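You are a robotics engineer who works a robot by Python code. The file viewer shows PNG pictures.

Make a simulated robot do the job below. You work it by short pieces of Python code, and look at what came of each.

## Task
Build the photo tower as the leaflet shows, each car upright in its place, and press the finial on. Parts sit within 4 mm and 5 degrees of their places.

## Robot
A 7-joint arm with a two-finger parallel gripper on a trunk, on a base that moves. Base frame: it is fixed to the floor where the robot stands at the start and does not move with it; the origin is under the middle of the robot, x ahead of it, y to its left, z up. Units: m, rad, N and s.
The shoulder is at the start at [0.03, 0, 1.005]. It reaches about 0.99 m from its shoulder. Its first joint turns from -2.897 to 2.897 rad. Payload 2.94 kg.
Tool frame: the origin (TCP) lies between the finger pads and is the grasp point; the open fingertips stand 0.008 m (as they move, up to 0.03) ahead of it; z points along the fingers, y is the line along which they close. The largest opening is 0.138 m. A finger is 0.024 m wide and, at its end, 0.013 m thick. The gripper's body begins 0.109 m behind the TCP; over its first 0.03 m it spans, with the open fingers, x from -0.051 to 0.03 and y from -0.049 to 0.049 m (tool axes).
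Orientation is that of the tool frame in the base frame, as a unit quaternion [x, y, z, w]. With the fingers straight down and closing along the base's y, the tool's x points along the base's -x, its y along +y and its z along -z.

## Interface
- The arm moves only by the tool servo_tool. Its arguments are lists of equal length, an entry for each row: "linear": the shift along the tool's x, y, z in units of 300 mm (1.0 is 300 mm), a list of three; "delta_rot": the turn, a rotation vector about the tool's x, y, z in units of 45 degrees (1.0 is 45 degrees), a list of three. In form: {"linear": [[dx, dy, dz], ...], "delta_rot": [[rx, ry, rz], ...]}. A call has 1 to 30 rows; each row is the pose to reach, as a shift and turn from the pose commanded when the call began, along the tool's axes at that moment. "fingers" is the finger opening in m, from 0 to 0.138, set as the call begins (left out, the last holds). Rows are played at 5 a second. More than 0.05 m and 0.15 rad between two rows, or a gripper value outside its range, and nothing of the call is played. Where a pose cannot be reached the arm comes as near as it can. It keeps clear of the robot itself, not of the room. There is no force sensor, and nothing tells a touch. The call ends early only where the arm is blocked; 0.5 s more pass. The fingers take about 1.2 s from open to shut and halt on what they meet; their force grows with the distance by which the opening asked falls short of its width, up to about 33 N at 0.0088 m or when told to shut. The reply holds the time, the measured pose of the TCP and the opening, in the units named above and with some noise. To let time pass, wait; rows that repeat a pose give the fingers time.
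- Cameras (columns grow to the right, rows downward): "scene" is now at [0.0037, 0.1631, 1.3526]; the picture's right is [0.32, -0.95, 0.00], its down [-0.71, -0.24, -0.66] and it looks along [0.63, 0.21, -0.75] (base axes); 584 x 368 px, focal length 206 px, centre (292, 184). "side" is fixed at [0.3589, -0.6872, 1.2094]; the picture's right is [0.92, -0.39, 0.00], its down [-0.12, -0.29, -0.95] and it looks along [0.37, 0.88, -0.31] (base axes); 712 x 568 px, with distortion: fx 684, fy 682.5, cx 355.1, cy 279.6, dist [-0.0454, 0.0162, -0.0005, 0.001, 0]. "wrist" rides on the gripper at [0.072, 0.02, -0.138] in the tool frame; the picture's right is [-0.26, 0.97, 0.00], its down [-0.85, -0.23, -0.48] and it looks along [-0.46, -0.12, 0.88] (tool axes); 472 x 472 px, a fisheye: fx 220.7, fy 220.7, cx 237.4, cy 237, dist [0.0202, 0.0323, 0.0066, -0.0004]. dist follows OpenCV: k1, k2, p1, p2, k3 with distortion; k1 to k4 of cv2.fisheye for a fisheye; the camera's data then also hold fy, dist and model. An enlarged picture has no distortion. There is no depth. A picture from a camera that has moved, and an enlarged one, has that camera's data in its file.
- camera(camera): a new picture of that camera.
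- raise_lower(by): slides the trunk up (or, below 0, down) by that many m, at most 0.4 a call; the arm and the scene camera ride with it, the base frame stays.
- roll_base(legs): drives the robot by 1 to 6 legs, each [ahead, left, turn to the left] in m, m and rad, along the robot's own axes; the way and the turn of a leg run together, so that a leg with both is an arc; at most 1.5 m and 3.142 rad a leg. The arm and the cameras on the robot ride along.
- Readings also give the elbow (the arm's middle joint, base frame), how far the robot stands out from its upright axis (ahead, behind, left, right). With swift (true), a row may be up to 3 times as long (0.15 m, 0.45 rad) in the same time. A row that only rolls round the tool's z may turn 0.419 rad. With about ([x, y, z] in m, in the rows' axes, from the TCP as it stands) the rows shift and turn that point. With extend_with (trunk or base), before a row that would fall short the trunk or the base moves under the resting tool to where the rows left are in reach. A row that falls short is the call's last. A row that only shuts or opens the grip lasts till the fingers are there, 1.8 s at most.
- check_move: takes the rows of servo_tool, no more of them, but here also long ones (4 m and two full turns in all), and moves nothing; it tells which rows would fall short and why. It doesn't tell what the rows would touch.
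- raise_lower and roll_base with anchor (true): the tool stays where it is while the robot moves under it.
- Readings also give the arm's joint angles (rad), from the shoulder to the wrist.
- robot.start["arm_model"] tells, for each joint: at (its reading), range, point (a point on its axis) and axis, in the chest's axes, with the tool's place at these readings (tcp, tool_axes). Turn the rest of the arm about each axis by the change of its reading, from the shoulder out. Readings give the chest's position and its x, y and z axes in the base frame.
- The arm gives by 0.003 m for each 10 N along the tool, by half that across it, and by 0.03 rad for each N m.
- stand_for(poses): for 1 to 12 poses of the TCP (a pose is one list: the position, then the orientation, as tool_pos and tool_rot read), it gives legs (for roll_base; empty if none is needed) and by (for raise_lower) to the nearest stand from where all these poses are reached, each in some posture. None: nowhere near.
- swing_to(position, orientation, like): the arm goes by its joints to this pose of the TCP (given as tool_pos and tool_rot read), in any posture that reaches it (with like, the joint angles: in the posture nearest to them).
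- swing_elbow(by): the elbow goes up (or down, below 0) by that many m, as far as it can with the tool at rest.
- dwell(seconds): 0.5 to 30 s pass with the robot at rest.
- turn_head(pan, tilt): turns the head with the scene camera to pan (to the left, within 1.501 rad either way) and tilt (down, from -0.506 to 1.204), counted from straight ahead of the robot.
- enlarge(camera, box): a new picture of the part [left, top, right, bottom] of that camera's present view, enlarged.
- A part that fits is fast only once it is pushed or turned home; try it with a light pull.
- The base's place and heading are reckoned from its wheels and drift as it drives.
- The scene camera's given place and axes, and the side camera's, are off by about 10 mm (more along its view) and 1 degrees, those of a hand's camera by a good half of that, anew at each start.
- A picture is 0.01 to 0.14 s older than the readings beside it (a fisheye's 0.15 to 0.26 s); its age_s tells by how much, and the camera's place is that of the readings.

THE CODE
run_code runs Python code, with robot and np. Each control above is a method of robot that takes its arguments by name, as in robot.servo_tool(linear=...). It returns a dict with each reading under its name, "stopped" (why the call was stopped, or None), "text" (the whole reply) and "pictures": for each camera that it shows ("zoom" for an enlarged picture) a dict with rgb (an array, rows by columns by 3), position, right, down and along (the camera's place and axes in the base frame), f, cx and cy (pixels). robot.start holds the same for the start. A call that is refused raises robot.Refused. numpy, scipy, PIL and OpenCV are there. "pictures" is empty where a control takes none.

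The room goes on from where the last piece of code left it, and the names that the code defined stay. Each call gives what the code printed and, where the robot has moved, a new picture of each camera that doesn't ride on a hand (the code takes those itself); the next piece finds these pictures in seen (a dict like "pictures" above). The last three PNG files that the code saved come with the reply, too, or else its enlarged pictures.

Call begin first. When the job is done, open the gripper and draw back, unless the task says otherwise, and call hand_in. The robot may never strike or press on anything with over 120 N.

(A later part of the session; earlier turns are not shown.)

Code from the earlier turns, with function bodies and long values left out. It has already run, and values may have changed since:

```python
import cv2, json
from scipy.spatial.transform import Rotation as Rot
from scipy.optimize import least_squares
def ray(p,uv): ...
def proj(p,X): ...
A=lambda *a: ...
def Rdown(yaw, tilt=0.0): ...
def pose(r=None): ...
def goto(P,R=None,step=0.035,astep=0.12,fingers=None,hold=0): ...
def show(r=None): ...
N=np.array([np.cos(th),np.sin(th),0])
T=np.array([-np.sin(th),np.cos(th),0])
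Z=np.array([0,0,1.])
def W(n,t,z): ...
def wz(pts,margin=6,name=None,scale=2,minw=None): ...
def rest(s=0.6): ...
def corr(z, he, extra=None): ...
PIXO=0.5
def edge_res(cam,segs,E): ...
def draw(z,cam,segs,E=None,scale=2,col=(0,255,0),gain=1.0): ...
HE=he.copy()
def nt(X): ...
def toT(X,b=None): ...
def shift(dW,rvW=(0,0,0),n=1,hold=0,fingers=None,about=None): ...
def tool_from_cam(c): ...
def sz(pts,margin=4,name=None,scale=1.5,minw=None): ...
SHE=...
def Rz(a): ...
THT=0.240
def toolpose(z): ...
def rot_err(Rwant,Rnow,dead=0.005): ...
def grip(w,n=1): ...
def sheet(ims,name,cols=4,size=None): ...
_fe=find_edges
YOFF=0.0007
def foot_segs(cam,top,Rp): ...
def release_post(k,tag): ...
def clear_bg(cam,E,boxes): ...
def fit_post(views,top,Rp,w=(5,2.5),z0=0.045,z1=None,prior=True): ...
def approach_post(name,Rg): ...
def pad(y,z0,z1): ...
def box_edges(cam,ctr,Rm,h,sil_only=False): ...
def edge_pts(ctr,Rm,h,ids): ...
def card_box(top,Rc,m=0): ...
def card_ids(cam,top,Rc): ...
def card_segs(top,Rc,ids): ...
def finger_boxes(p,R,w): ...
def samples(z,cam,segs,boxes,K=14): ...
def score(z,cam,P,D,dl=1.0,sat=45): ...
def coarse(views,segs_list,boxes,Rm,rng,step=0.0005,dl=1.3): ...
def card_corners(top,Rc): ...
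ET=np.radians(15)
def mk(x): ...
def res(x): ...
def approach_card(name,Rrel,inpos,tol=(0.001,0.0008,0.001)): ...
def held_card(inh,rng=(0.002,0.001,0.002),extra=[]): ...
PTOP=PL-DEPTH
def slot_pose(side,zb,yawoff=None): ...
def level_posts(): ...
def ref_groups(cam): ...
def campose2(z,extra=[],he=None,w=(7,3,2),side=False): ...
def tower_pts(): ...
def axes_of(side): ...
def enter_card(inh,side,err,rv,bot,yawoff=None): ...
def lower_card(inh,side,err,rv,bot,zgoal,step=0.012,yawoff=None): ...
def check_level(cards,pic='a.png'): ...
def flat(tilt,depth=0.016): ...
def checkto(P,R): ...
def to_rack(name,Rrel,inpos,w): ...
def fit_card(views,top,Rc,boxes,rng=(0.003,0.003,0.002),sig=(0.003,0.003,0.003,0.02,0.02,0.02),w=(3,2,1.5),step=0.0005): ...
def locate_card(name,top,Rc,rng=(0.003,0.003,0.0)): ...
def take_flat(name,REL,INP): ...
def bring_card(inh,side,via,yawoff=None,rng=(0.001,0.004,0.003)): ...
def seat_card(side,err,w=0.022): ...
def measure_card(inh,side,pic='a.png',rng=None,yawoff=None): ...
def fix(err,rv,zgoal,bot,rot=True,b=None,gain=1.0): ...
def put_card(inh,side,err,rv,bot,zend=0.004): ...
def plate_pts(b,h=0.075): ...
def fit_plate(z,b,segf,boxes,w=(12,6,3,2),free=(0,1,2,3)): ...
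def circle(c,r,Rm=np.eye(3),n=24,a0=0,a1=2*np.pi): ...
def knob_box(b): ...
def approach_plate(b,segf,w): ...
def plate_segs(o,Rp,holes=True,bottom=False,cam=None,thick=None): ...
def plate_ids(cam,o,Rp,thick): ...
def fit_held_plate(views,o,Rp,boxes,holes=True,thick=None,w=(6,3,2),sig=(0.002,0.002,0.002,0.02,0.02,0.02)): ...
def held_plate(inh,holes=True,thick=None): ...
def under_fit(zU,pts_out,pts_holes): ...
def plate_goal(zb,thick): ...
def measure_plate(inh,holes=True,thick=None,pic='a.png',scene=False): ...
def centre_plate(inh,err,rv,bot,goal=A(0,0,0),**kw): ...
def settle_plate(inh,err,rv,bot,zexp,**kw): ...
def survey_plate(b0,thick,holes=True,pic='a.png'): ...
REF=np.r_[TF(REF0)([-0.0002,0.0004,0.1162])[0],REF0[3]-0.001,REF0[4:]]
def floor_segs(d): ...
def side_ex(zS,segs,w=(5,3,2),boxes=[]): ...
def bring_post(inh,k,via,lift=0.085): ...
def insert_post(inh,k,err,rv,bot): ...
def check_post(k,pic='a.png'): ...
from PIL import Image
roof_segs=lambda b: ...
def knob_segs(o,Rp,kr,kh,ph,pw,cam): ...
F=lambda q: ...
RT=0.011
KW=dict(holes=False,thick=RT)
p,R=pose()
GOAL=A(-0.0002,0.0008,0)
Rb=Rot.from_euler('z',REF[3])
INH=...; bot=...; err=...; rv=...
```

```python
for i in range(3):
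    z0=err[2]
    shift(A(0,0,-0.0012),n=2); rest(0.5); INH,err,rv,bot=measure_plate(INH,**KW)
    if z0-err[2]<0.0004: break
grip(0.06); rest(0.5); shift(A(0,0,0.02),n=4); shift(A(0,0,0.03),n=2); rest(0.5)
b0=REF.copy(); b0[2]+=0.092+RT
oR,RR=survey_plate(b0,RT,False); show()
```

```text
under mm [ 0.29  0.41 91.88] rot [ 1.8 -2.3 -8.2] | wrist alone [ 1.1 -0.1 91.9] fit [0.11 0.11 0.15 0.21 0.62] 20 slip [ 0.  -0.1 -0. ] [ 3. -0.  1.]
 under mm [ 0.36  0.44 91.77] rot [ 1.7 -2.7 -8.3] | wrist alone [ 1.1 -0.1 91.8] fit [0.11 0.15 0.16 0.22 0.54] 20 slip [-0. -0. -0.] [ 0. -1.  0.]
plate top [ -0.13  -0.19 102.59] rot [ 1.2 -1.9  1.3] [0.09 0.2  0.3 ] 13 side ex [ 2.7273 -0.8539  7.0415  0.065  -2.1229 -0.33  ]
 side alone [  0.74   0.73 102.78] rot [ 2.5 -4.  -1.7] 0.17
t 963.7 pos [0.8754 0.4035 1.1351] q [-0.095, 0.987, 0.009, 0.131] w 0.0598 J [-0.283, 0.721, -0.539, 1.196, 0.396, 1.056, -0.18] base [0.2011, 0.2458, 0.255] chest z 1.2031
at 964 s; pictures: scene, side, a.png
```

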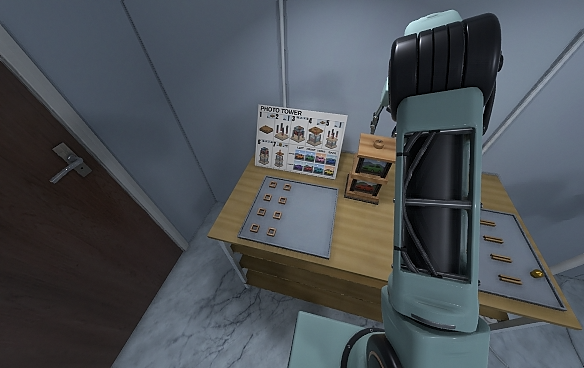

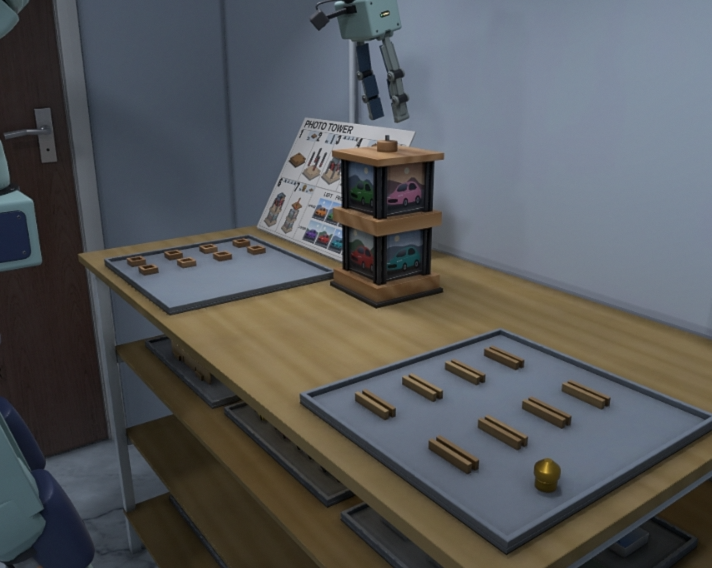

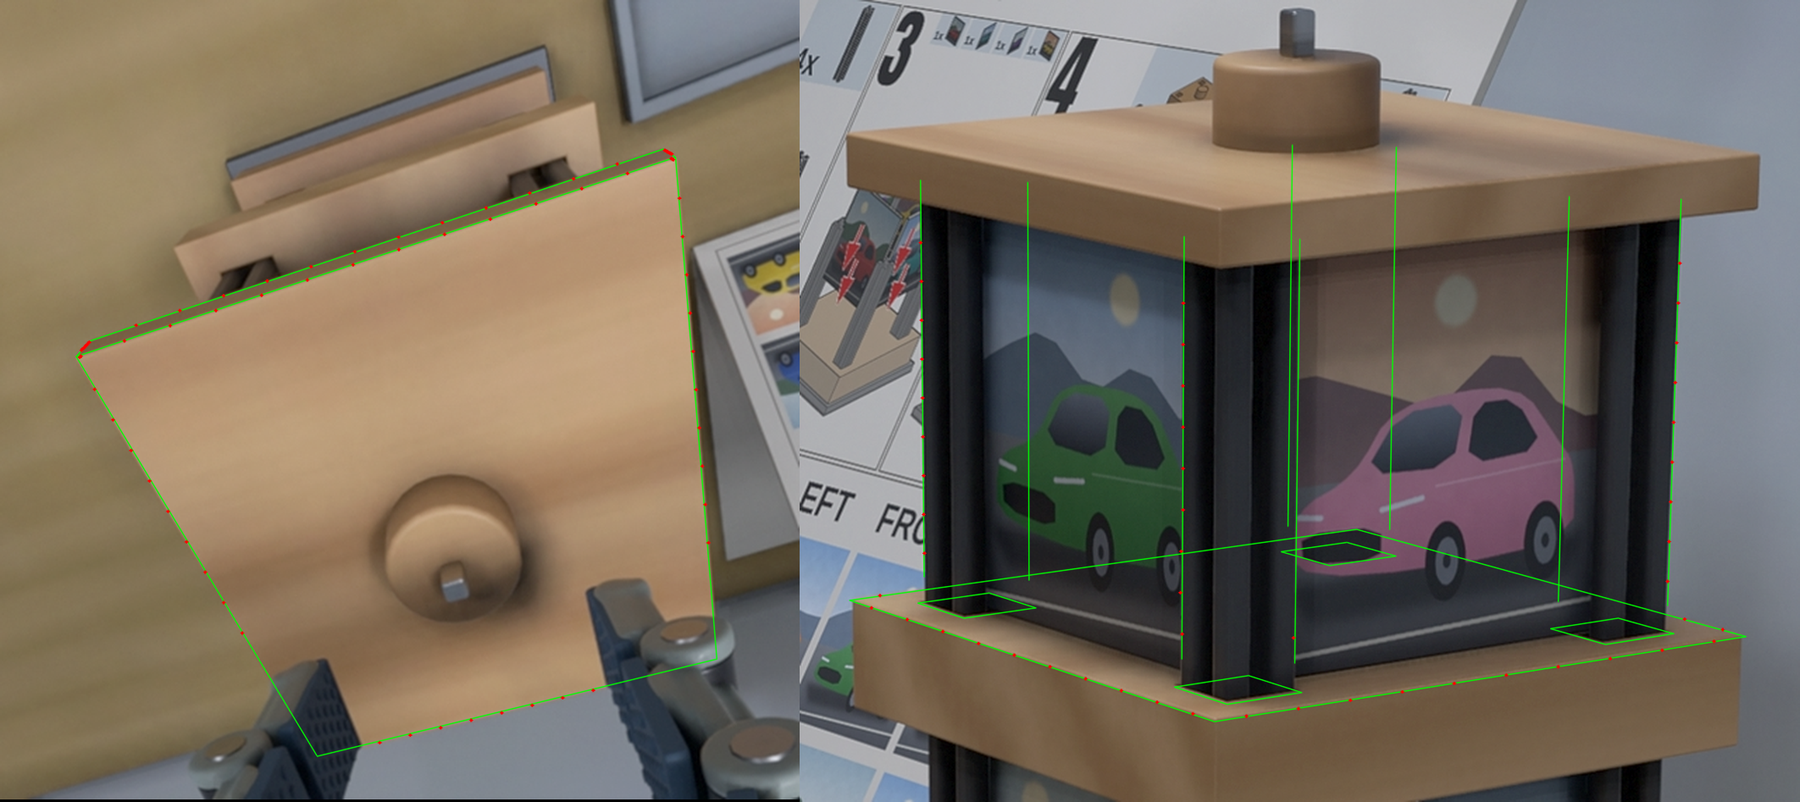

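```python
RF=REF.copy(); RF[:3]=oR; RF[2]=REF[2]+0.1028
z=wz(plate_pts(RF),3); p,R=toolpose(z)
RF,e,E=fit_plate(z,RF,roof_segs,finger_boxes(p,R,0.06)+[knob_box(RF)],w=(6,3,2)); print(np.round(toT(RF[:3],REF)*1000,2),RF[3],e)
o=RF[:3]; Rp=Rz(RF[3])
zk=wz([o+A(a,b,c) for a in(-.018,.018) for b in (-.018,.018) for c in (0,0.03)],2); ck=corr(zk,HE)
zs=sz([o+A(a,b,c) for a in(-.02,.02) for b in (-.02,.02) for c in (0,0.03)],2); cs=corr(zs,SHE)
FIN=W(0.684,-0.400,0.807)
zf=sz([FIN+A(a,b,c) for a in(-.015,.015) for b in (-.015,.015) for c in (0,0.035)],2)
print(zs['f'],zf['f'])
def cropc(im,u,h): 
    u=np.round(u).astype(int); return im[max(0,u[1]-h):u[1]+h,max(0,u[0]-h):u[0]+h]
sheet([draw(zk,ck,knob_segs(o,Rp,0.018,0.018,0.010,0.003,ck),gain=1.2),cropc(draw(zs,cs,knob_segs(o,Rp,0.018,0.018,0.010,0.003,cs),scale=4,gain=1.3),proj(cs,o+0.015*Z)[0]*4,450),cropc(draw(zf,corr(zf,SHE),[],scale=4,gain=1.5),proj(corr(zf,SHE),FIN+0.015*Z)[0]*4,450)],'a.png',3,size=600)
```

```text
[ -0.87   0.36 103.19] 0.19409756287926053 0.05392189522706303
4035.1 3970.0
at 964 s; pictures: a.png
```

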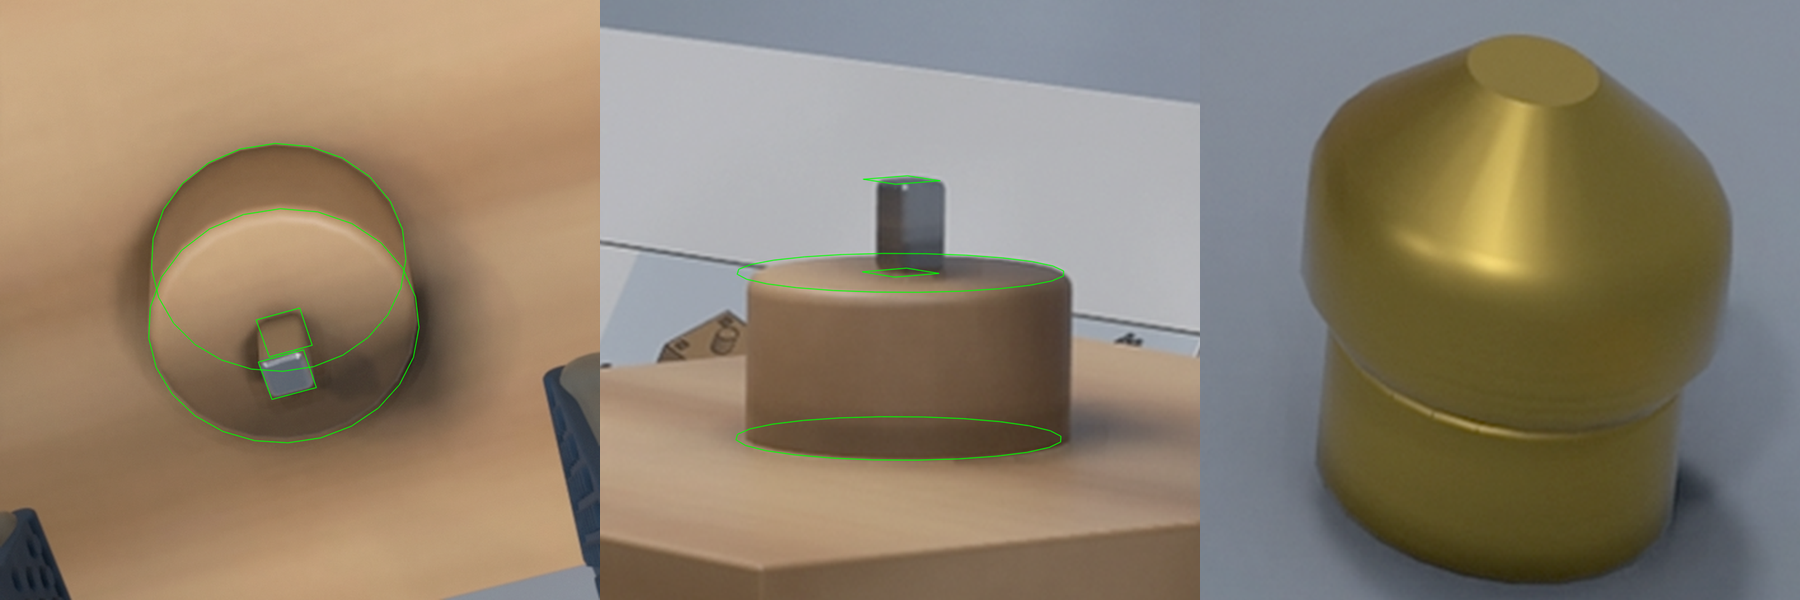

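```python
RFIN=Rdown(THT-np.pi/2,ET)
shift(A(0,0,0.02),n=2)
goto(W(0.82,0.02,1.15),step=0.03)
print(checkto(W(0.70,-0.33,1.02),RFIN))
goto(W(0.70,-0.33,1.02),RFIN,fingers=0.056)
print(checkto(W(0.684,-0.400,0.83),RFIN))
goto(W(0.684,-0.395,0.885),RFIN,step=0.025); rest(0.6); show()
zw=wz([FIN+A(a,b,c) for a in(-.018,.018) for b in (-.018,.018) for c in (0,0.04)],2); cw=corr(zw,HE)
zf=sz([FIN+A(a,b,c) for a in(-.015,.015) for b in (-.015,.015) for c in (0,0.035)],2); cf=corr(zf,SHE)
Image.fromarray(zw['rgb']).resize((944,944),Image.LANCZOS).save('a.png'); Image.fromarray(zf['rgb']).resize((1424,1136),Image.LANCZOS).save('b.png')
```

```text
every row is in reach
every row is in reach
t 971.9 pos [ 0.7594 -0.2134  0.8875] q [0.611, 0.78, -0.084, 0.103] w 0.0554 J [0.567, 1.279, -0.771, 1.028, 0.731, 0.862, 0.351] base [0.2011, 0.2458, 0.255] chest z 1.2029
at 972 s; pictures: scene, side, a.png, b.png
```

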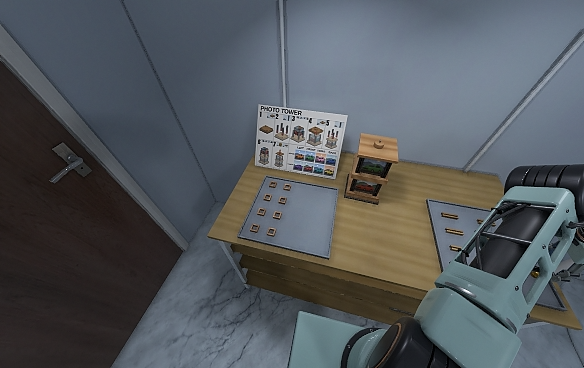

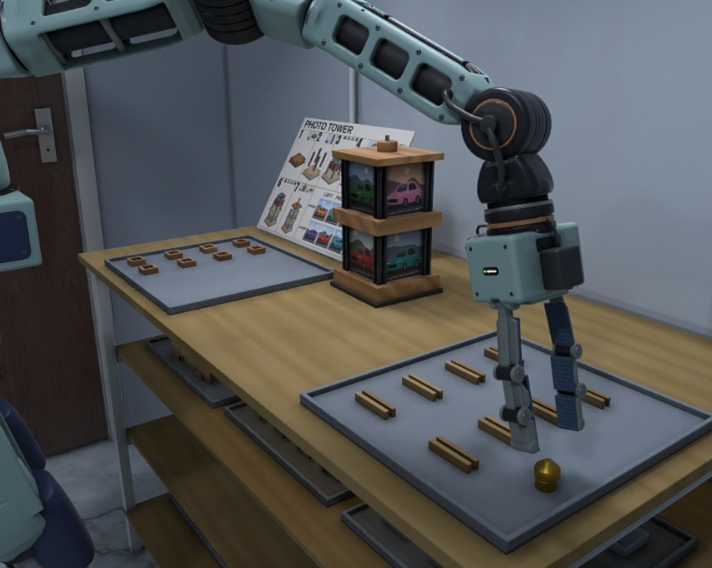

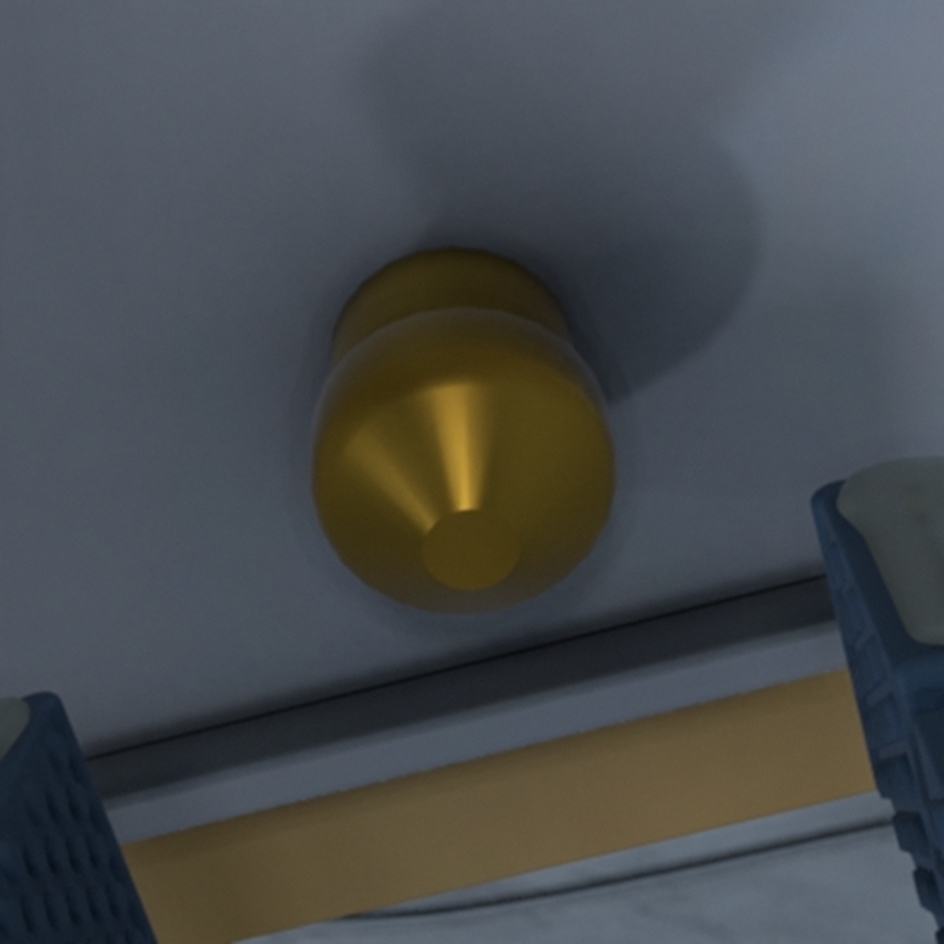

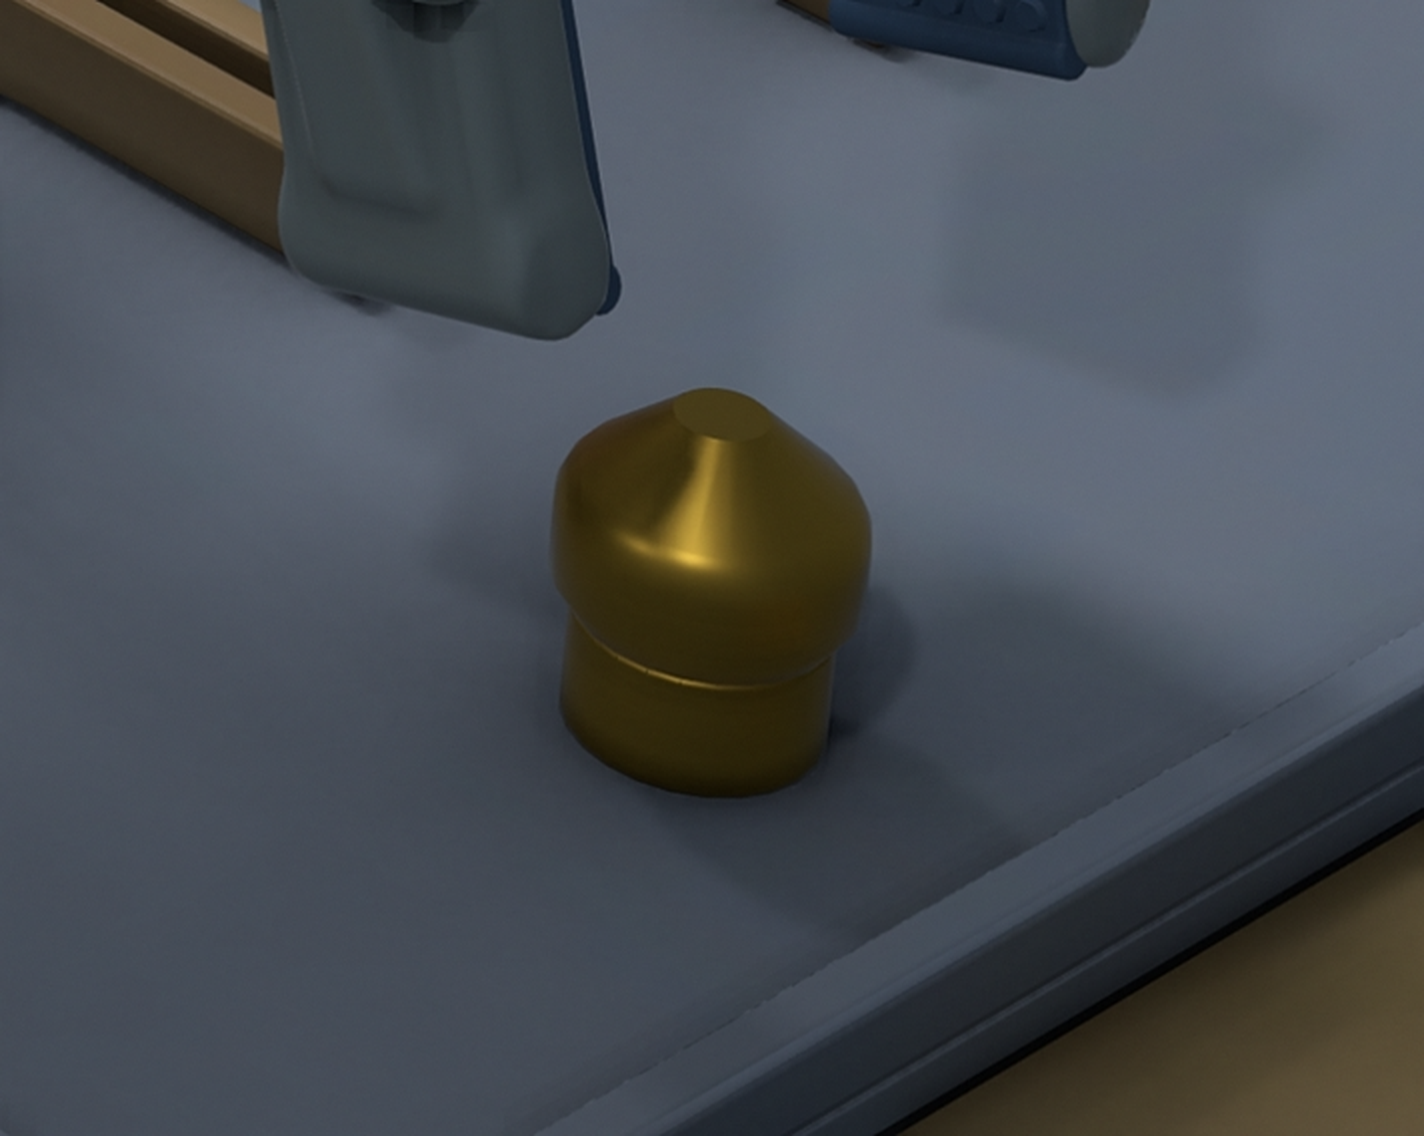

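```python
from scipy import ndimage as ndi
def brass_outline(z,thr=None,up=3):
    im=z['rgb'].astype(float); g=(im[...,0]+im[...,1])/2; ch=(g-im[...,2])/(g+im[...,2]+20)
    ch=ndi.gaussian_filter(ch,0.7); chu=cv2.resize(ch,None,fx=up,fy=up,interpolation=cv2.INTER_LINEAR)
    return chu
def outline_pts(z,cam,seed,thr,up=3,n=120):
    chu=brass_outline(z,up=up); m=chu>thr; lab,_=ndi.label(m); u=((proj(cam,seed)[0]+0.5-PIXO)*up).astype(int); m=ndi.binary_fill_holes(lab==lab[u[1],u[0]])
    c=max(cv2.findContours(m.astype(np.uint8),cv2.RETR_EXTERNAL,cv2.CHAIN_APPROX_NONE)[0],key=len)[:,0,:].astype(float)
    c=c[np.linspace(0,len(c)-1,n).astype(int)]; return (c+0.5)/up-0.5+PIXO
def fin_res(cam,Q,o,Rf,prof):
    c=Rf.T@(np.array(cam['position'])-o); D=np.array([ray(cam,q)[1] for q in Q])@Rf
    best=np.full(len(Q),1e9)
    for (r0,z0),(r1,z1) in zip(prof[:-1],prof[1:]):
        for f in np.linspace(0,1,7):
            r=r0+f*(r1-r0); zz=z0+f*(z1-z0)
            # distance between the ray and the disc of radius r at height zz
            s=(zz-c[2])/D[:,2]; P=c[:2]+s[:,None]*D[:,:2]; rho=np.linalg.norm(P,axis=1); nrm=P/rho[:,None]
            dn=np.abs((D[:,:2]*nrm).sum(1)); k=np.abs(D[:,2])/np.sqrt(D[:,2]**2+dn**2)
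            best=np.minimum(best,(rho-r)*k)
    return best*1000
def mkprof(v): return [(v[0],0),(v[0],v[1]),(v[2],v[3]),(v[4],v[5]),(v[6],v[7])]
Qw=outline_pts(zw,cw,FIN+0.02*Z,0.0); Qs=outline_pts(zf,cf,FIN+0.02*Z,0.0)
v0=np.array([0.012,0.014,0.014,0.016,0.0145,0.025,0.0045,0.035])
def res(x):
    pr=mkprof(x[6:]); return np.r_[fin_res(cw,Qw,FIN+x[:3],np.eye(3),pr),fin_res(cf,Qs,FIN+x[:3]+x[3:6],np.eye(3),pr),x[3:6]/0.003*0.1,(x[6:]-v0)/0.003*0.1]
s=least_squares(res,np.r_[np.zeros(6),v0],x_scale=0.001,loss='soft_l1',f_scale=0.2); x=s.x
print(np.round(x*1000,2),np.median(np.abs(s.fun)),nt(FIN+x[:3]))
PROF=mkprof(x[6:]); FINP=FIN+x[:3]
def fin_segs(o,Rf,prof=None): return [s for r,h in (prof or PROF) for s in circle(o+Rf[:,2]*h,r,Rf)]
sheet([draw(zw,cw,fin_segs(FINP,np.eye(3)),[(0,q) for q in Qw],gain=1.5),draw(zf,cf,fin_segs(FINP+x[3:6],np.eye(3)),[(0,q) for q in Qs],gain=1.5,scale=1.66)],'a.png',2)
```

```text
[ 1.84  1.98 -0.32 -0.54 -1.36  1.27 10.83 13.89 12.52 13.61 12.85 21.58  3.95 30.18] 0.0464338006077354 [ 0.6863 -0.3985  0.8067]
at 972 s; pictures: a.png
```

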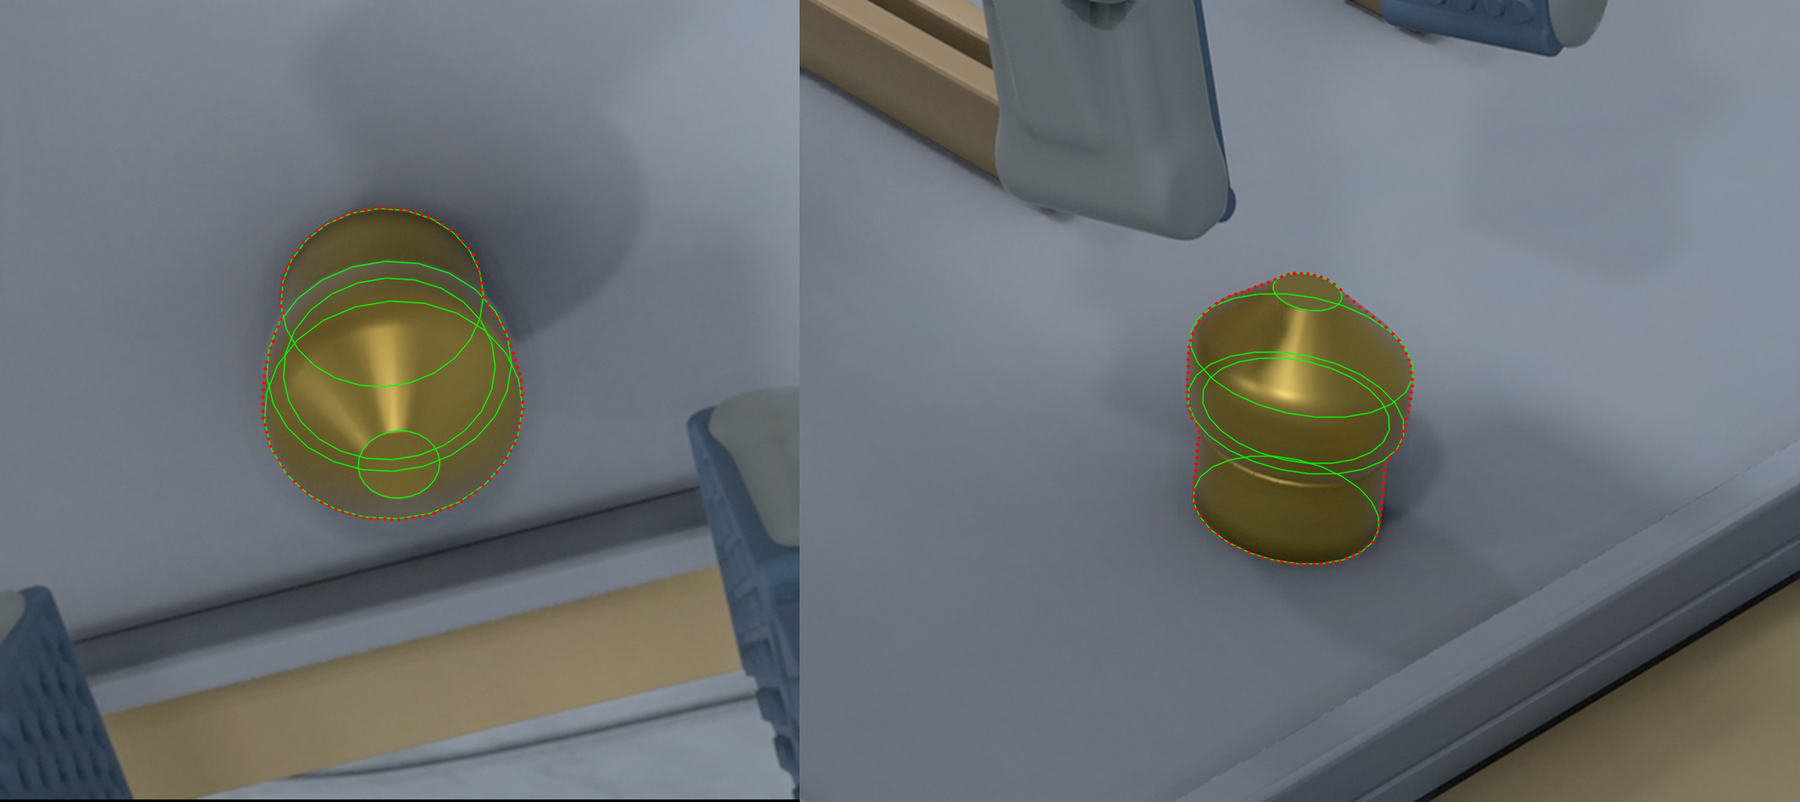

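```python
PROF=[(0.01083,0),(0.01083,0.0125),(0.01252,0.01361),(0.01285,0.02158),(0.00395,0.03018)]
FT=np.radians(8)
RFIN=Rdown(THT-np.pi/2,FT)
F_IN=A(-0.0007,YOFF,0.020)-0.0176*RFIN.inv().apply(Z)   # finial's bottom centre in the tool frame
print(F_IN)
def fin_pts(o,Rf=np.eye(3),h=0.018): return [o+Rf@A(a,b,c) for a in(-h,h) for b in (-h,h) for c in (-0.002,0.034)]
def find_fin(o):
    z=wz(fin_pts(o),2); c=corr(z,HE); Q=outline_pts(z,c,o+0.02*Z,0.0)
    s=least_squares(lambda x: np.r_[fin_res(c,Q,o+x,np.eye(3),PROF),0.2*x[2]/0.001],np.zeros(3),x_scale=0.001,loss='cauchy',f_scale=0.15)
    return o+s.x,np.median(np.abs(s.fun)),z,c,Q
Pg=FINP-RFIN.apply(F_IN); print(nt(Pg),checkto(Pg,RFIN))
goto(Pg+[0,0,0.035],RFIN,step=0.01); rest(0.5)
for i in range(6):
    FINP,e,z,c,Q=find_fin(FINP); p,R=tool_from_cam(c); d=FINP-R.apply(F_IN)-p
    print(np.round(nt(FINP),4),'err',np.round(A(d@N,d@T,d[2])*1000,2),np.round((RFIN*R.inv()).as_rotvec()*1000,1),round(e,3))
    assert e<0.25
    if d[2]<-0.02: shift(A(d[0],d[1],0),rot_err(RFIN,R),n=2); shift(A(0,0,d[2]+0.005),n=6); rest(0.5); continue
    if abs(d@N)<0.0006 and abs(d@T)<0.001 and abs(d[2])<0.001: break
    shift(0.8*d,n=2); rest(0.5)
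INH=(R.inv().apply(FINP-p),R.as_matrix().T)
zf=sz(fin_pts(FINP),2)
sheet([draw(z,c,fin_segs(FINP,np.eye(3)),[(0,q) for q in Q],gain=1.5),draw(zf,corr(zf,SHE),[],gain=1.5,scale=1.66)],'a.png',2); show()
```

```text
[0.0017 0.0007 0.0374]
[ 0.6856 -0.395   0.844 ] every row is in reach
[ 0.6866 -0.399   0.8064] err [  2.89  -1.16 -36.24] [ 2.4  5.2 -2.6] 0.051
[ 0.6876 -0.3999  0.8067] err [-0.61  0.56 -4.55] [-3.9  0.1  5.4] 0.056
[ 0.6871 -0.4008  0.8073] err [ 0.63 -0.06 -0.99] [-3.   0.5  8.1] 0.061
[ 0.6868 -0.3991  0.8067] err [-0.21 -1.24  0.06] [-5.9  1.   8.5] 0.063
[ 0.6869 -0.3994  0.8074] err [0.73 0.01 0.16] [-4.9 -0.3  5. ] 0.058
[ 0.686  -0.3993  0.8068] err [-0.28 -0.24  0.29] [-4.9 -1.1  5.9] 0.057
t 980.2 pos [ 0.7634 -0.2177  0.8431] q [0.618, 0.783, -0.042, 0.053] w 0.0554 J [0.719, 1.435, -0.719, 0.716, 0.726, 1.047, 0.414] base [0.2011, 0.2458, 0.255] chest z 1.2029
at 980 s; pictures: scene, side, a.png
```

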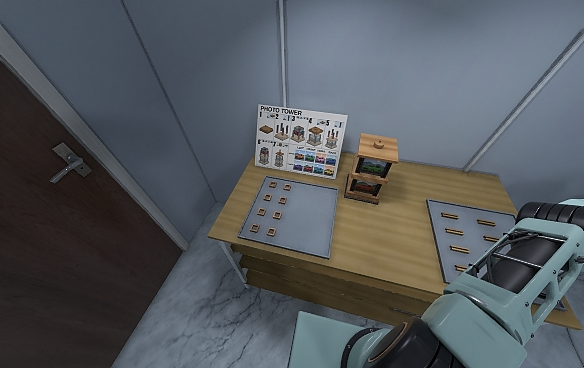

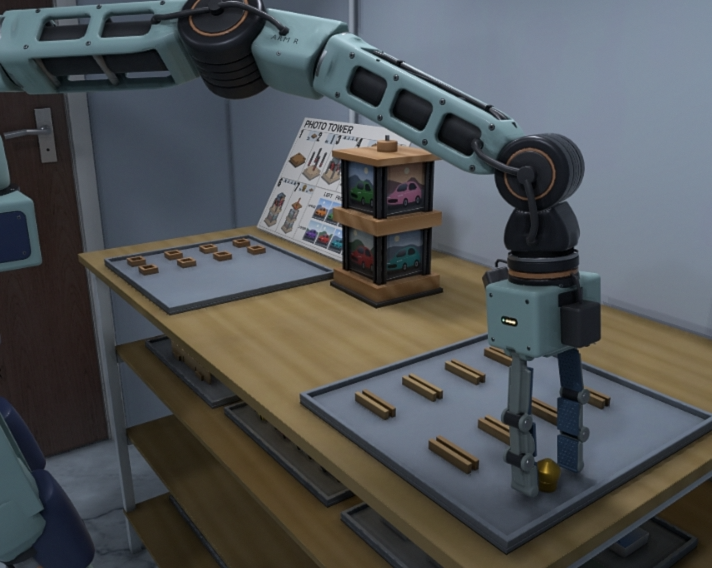

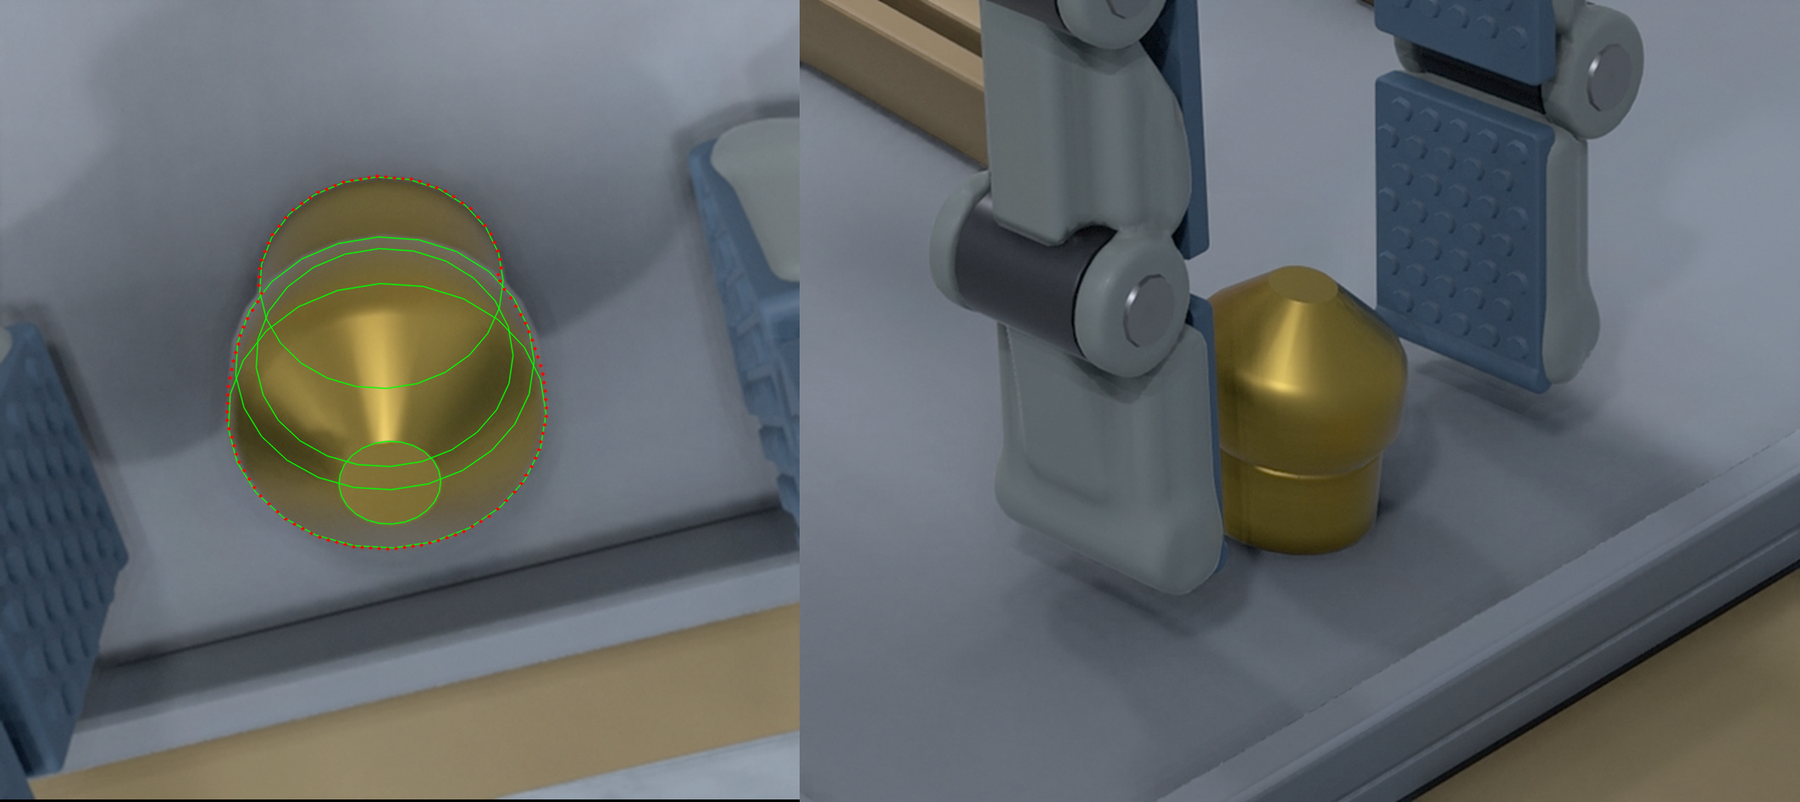

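```python
grip(0.032); rest(0.5); grip(0.0); r=rest(0.5); print(r['gripper_width']); assert 0.02<r['gripper_width']<0.028
shift(A(0,0,0.008),n=4); rest(0.5)
def fit_fin(views,o,Rf,sig=(0.002,0.002,0.002,0.03,0.03)):
    sig=np.array(sig); get=lambda x:(o+Rf@x[:3],Rf@Rot.from_rotvec([x[3],x[4],0]).as_matrix())
    f=lambda x: np.r_[np.concatenate([fin_res(c,Q,*get(x),PROF) for c,Q in views]),0.15*x/sig]
    x=least_squares(f,np.zeros(5),x_scale=0.001,loss='soft_l1',f_scale=0.3).x
    s=least_squares(f,x,x_scale=0.001,loss='cauchy',f_scale=0.12)
    return *get(s.x),np.median(np.abs(s.fun[:-5]))
def held_fin(inh,thr=0.0):
    p,R=pose(); o=p+R.apply(inh[0]); Rf=R.as_matrix()@inh[1]
    z=wz(fin_pts(o,Rf),2); c=corr(z,HE); p,R=tool_from_cam(c); o=p+R.apply(inh[0]); Rf=R.as_matrix()@inh[1]
    Q=outline_pts(z,c,o+0.02*Rf[:,2],thr); o,Rf,e=fit_fin([(c,Q)],o,Rf)
    inh2=(R.inv().apply(o-p),R.as_matrix().T@Rf)
    print(' in hand',np.round(inh2[0]*1000,2),'turned',np.round(Rot.from_matrix(inh[1].T@inh2[1]).as_rotvec()*1000,1),'fit',round(e,3))
    return inh2,draw(z,c,fin_segs(o,Rf),[(0,q) for q in Q],gain=1.5)
INH0=INH
INH,im=held_fin(INH)
zf=sz(fin_pts(FINP+0.008*Z),2)
sheet([im,draw(zf,corr(zf,SHE),[],gain=1.5,scale=1.66)],'a.png',2); show()
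```

```text
0.0261
 in hand [ 1.84  0.91 37.45] turned [100.3 -41.5   0. ] fit 0.101
t 984.5 pos [ 0.7638 -0.2198  0.8513] q [0.618, 0.783, -0.042, 0.053] w 0.0261 J [0.717, 1.421, -0.721, 0.723, 0.723, 1.054, 0.412] base [0.2011, 0.2458, 0.255] chest z 1.2029
at 985 s; pictures: scene, side, a.png
```

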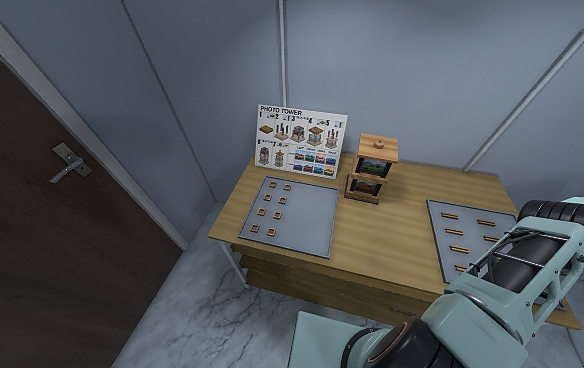

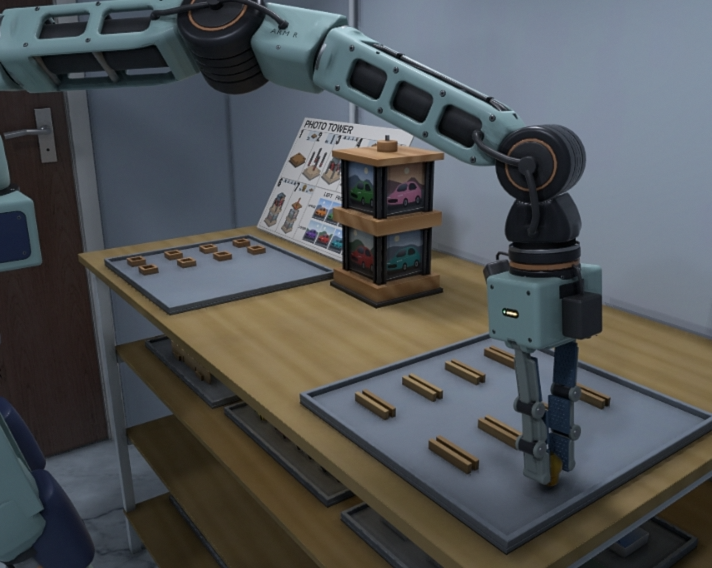

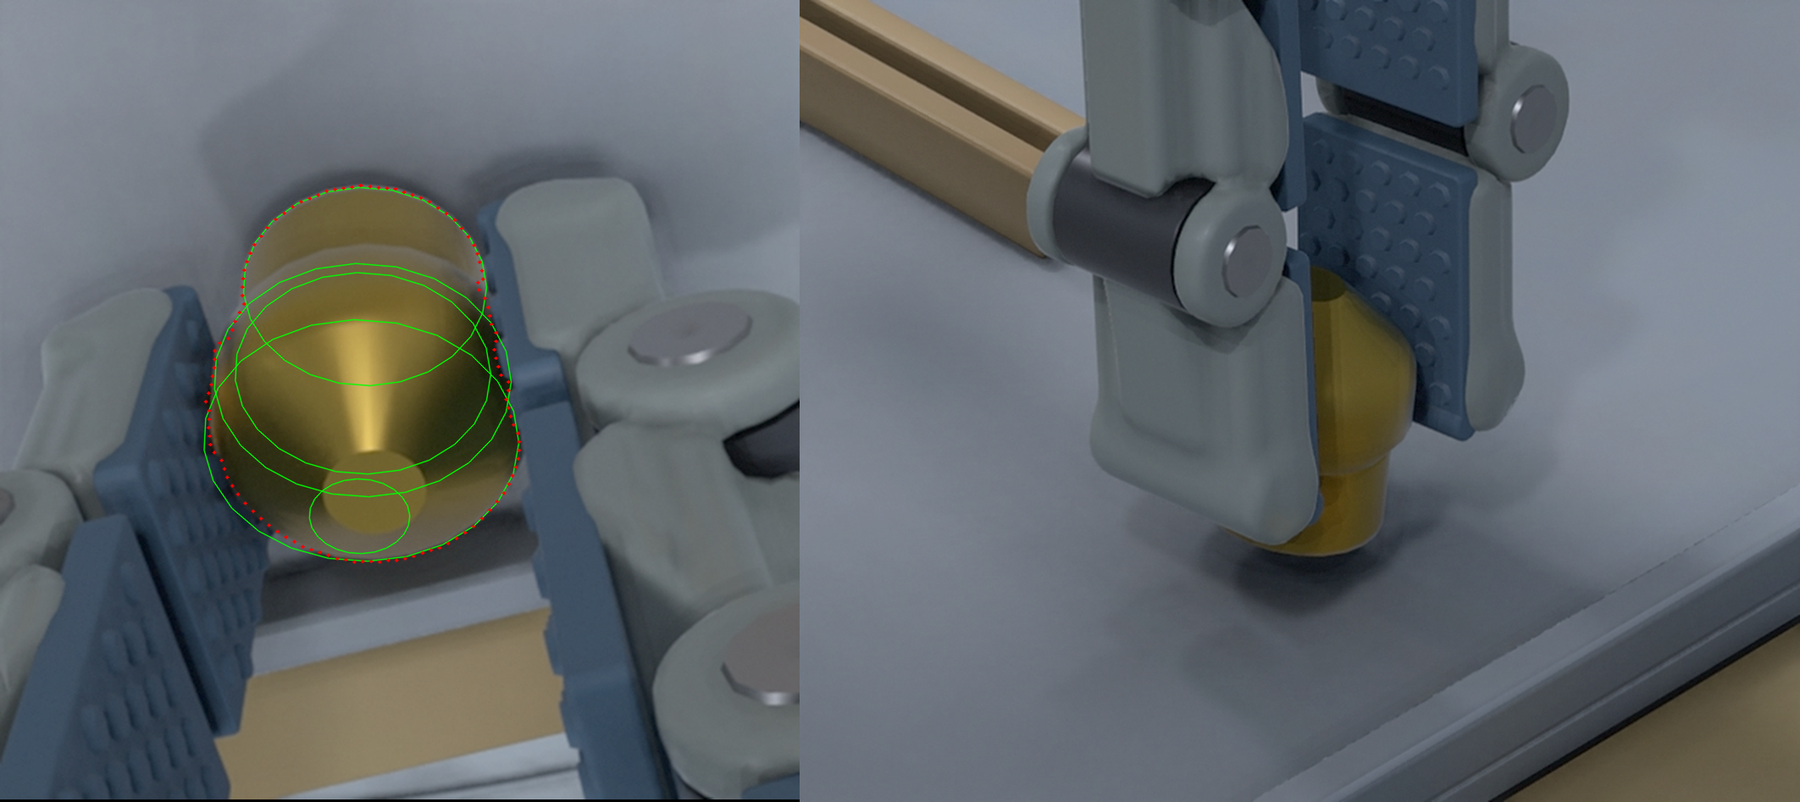

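```python
INH=INH0
def arc_towards(o,Rf,r,h,cam,half,opp=False,n=16):
    c=Rf.T@(np.array(cam['position'])-o); a=np.arctan2(c[1],c[0])+(np.pi if opp else 0); return a
def fin_wsegs(o,Rf,a):
    return circle(o,PROF[0][0],Rf,20,a-1.25,a+1.25)+circle(o+Rf[:,2]*PROF[4][1],PROF[4][0],Rf,20)+circle(o+Rf[:,2]*PROF[3][1],PROF[3][0],Rf,10,a+np.pi-0.45,a+np.pi+0.45)
def fit_fin_w(z,c,o,Rf,w=(5,3,2),sig=(0.002,0.002,0.002,0.03,0.03)):
    sig=np.array(sig); a=arc_towards(o,Rf,0,0,c,0); x=np.zeros(5)
    get=lambda x:(o+Rf@x[:3],Rf@Rot.from_rotvec([x[3],x[4],0]).as_matrix())
    for ww in w:
        E=_fe(z,c,fin_wsegs(*get(x),a),w=ww,K=2,thr=1.5,trim=0.25)
        s=least_squares(lambda v: np.r_[edge_res(c,fin_wsegs(*get(v),a),E),0.5*v/sig],x,x_scale=0.001,loss='soft_l1' if ww>3 else 'cauchy',f_scale=0.6); x=s.x
    return *get(x),np.median(np.abs(s.fun[:-5])),E,fin_wsegs(*get(x),a)
def held_fin(inh):
    p,R=pose(); o=p+R.apply(inh[0]); Rf=R.as_matrix()@inh[1]
    z=wz(fin_pts(o,Rf),2); c=corr(z,HE); p,R=tool_from_cam(c); o=p+R.apply(inh[0]); Rf=R.as_matrix()@inh[1]
    o,Rf,e,E,S=fit_fin_w(z,c,o,Rf,w=(9,4,2))
    inh2=(R.inv().apply(o-p),R.as_matrix().T@Rf)
    print(' in hand',np.round(inh2[0]*1000,2),'turned',np.round(Rot.from_matrix(inh[1].T@inh2[1]).as_rotvec()*1000,1),'fit',round(e,3),len(E))
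    return inh2,draw(z,c,S,E,gain=1.5)
# reference: the same fit on the standing finial (picture taken before closing)
o_,R_,e_,E_,S_=fit_fin_w(z,c,FINP,np.eye(3)); print('standing',(o_-FINP)*1000,Rot.from_matrix(R_).as_rotvec()*1000,e_)
print(INH0[0]*1000)
I2,im=held_fin(INH)
sheet([draw(z,c,S_,E_,gain=1.5),im],'a.png',2)
```

```text
standing [0.0195 0.315  0.6299] [-1.9696  1.6061  0.    ] 0.3294554632129908
[ 1.4692  0.4244 37.1714]
 in hand [ 2.29  0.97 35.18] turned [-6.5  5.  -0. ] fit 0.154 99
at 985 s; pictures: a.png
```

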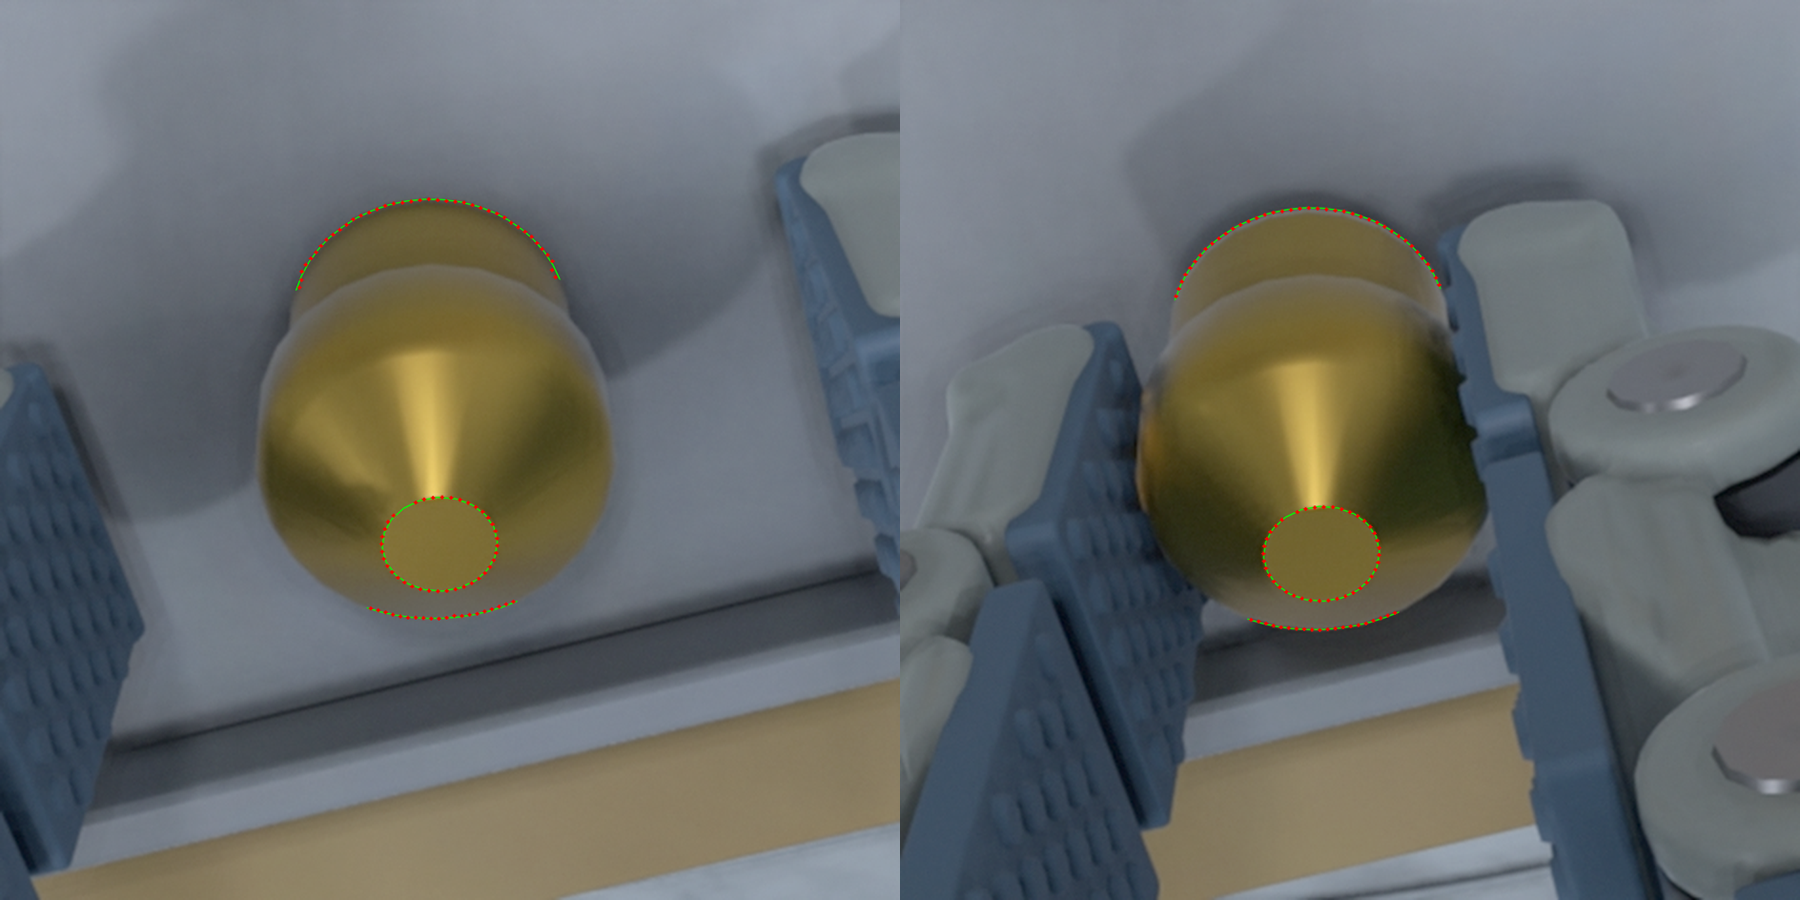

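```python
INH=(A(0.0018,0.0008,0.0365),INH0[1])
goto(pose()[0]+[0,0,0.06],step=0.02)
goto(W(0.68,-0.30,1.05),step=0.03)
Rv=Rdown(THT-np.pi/2,np.radians(75)); Pv=W(0.68,-0.32,1.10)
print(checkto(Pv,Rv))
Rv2=Rdown(THT-np.pi/2,np.radians(65)); print(checkto(Pv,Rv2)); show()
```

```text
every row is in reach
every row is in reach
t 987.6 pos [ 0.7346 -0.1288  1.051 ] q [0.618, 0.784, -0.043, 0.053] w 0.0261 J [0.401, 0.932, -0.869, 1.244, 0.648, 1.138, 0.351] base [0.2011, 0.2458, 0.255] chest z 1.2019
at 988 s; pictures: scene, side
```

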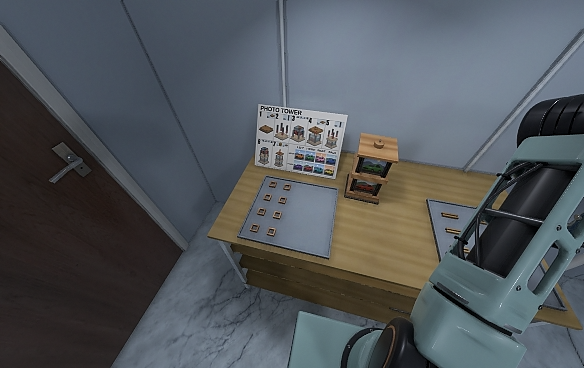

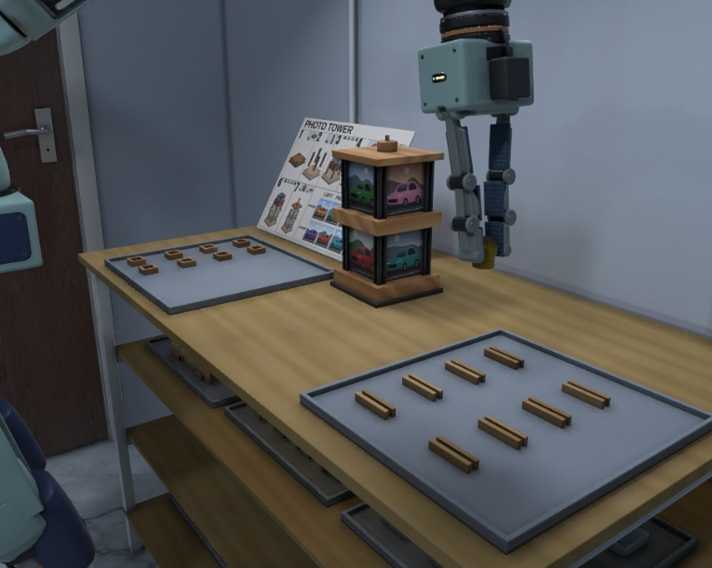

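```python
Pv=W(0.68,-0.38,1.10); print(checkto(Pv,Rv))
goto(Pv,Rv,step=0.02,astep=0.07); rest(0.6); show()
p,R=pose(); o=p+R.apply(INH[0]); Rf=R.as_matrix()@INH[1]
zU=sz(fin_pts(o,Rf),2); cU=corr(zU,SHE); u=proj(cU,o)[0]
Image.fromarray(cropc(draw(zU,cU,[],scale=4,gain=1.8),u*4,600)).save('a.png')
```

```text
every row is in reach
t 992.1 pos [ 0.7503 -0.2044  1.0998] q [0.488, 0.626, -0.374, 0.48] w 0.0261 J [-0.171, 1.412, -1.349, 1.772, 0.705, 0.021, 0.754] base [0.2011, 0.2458, 0.255] chest z 1.2019
at 992 s; pictures: scene, side, a.png
```

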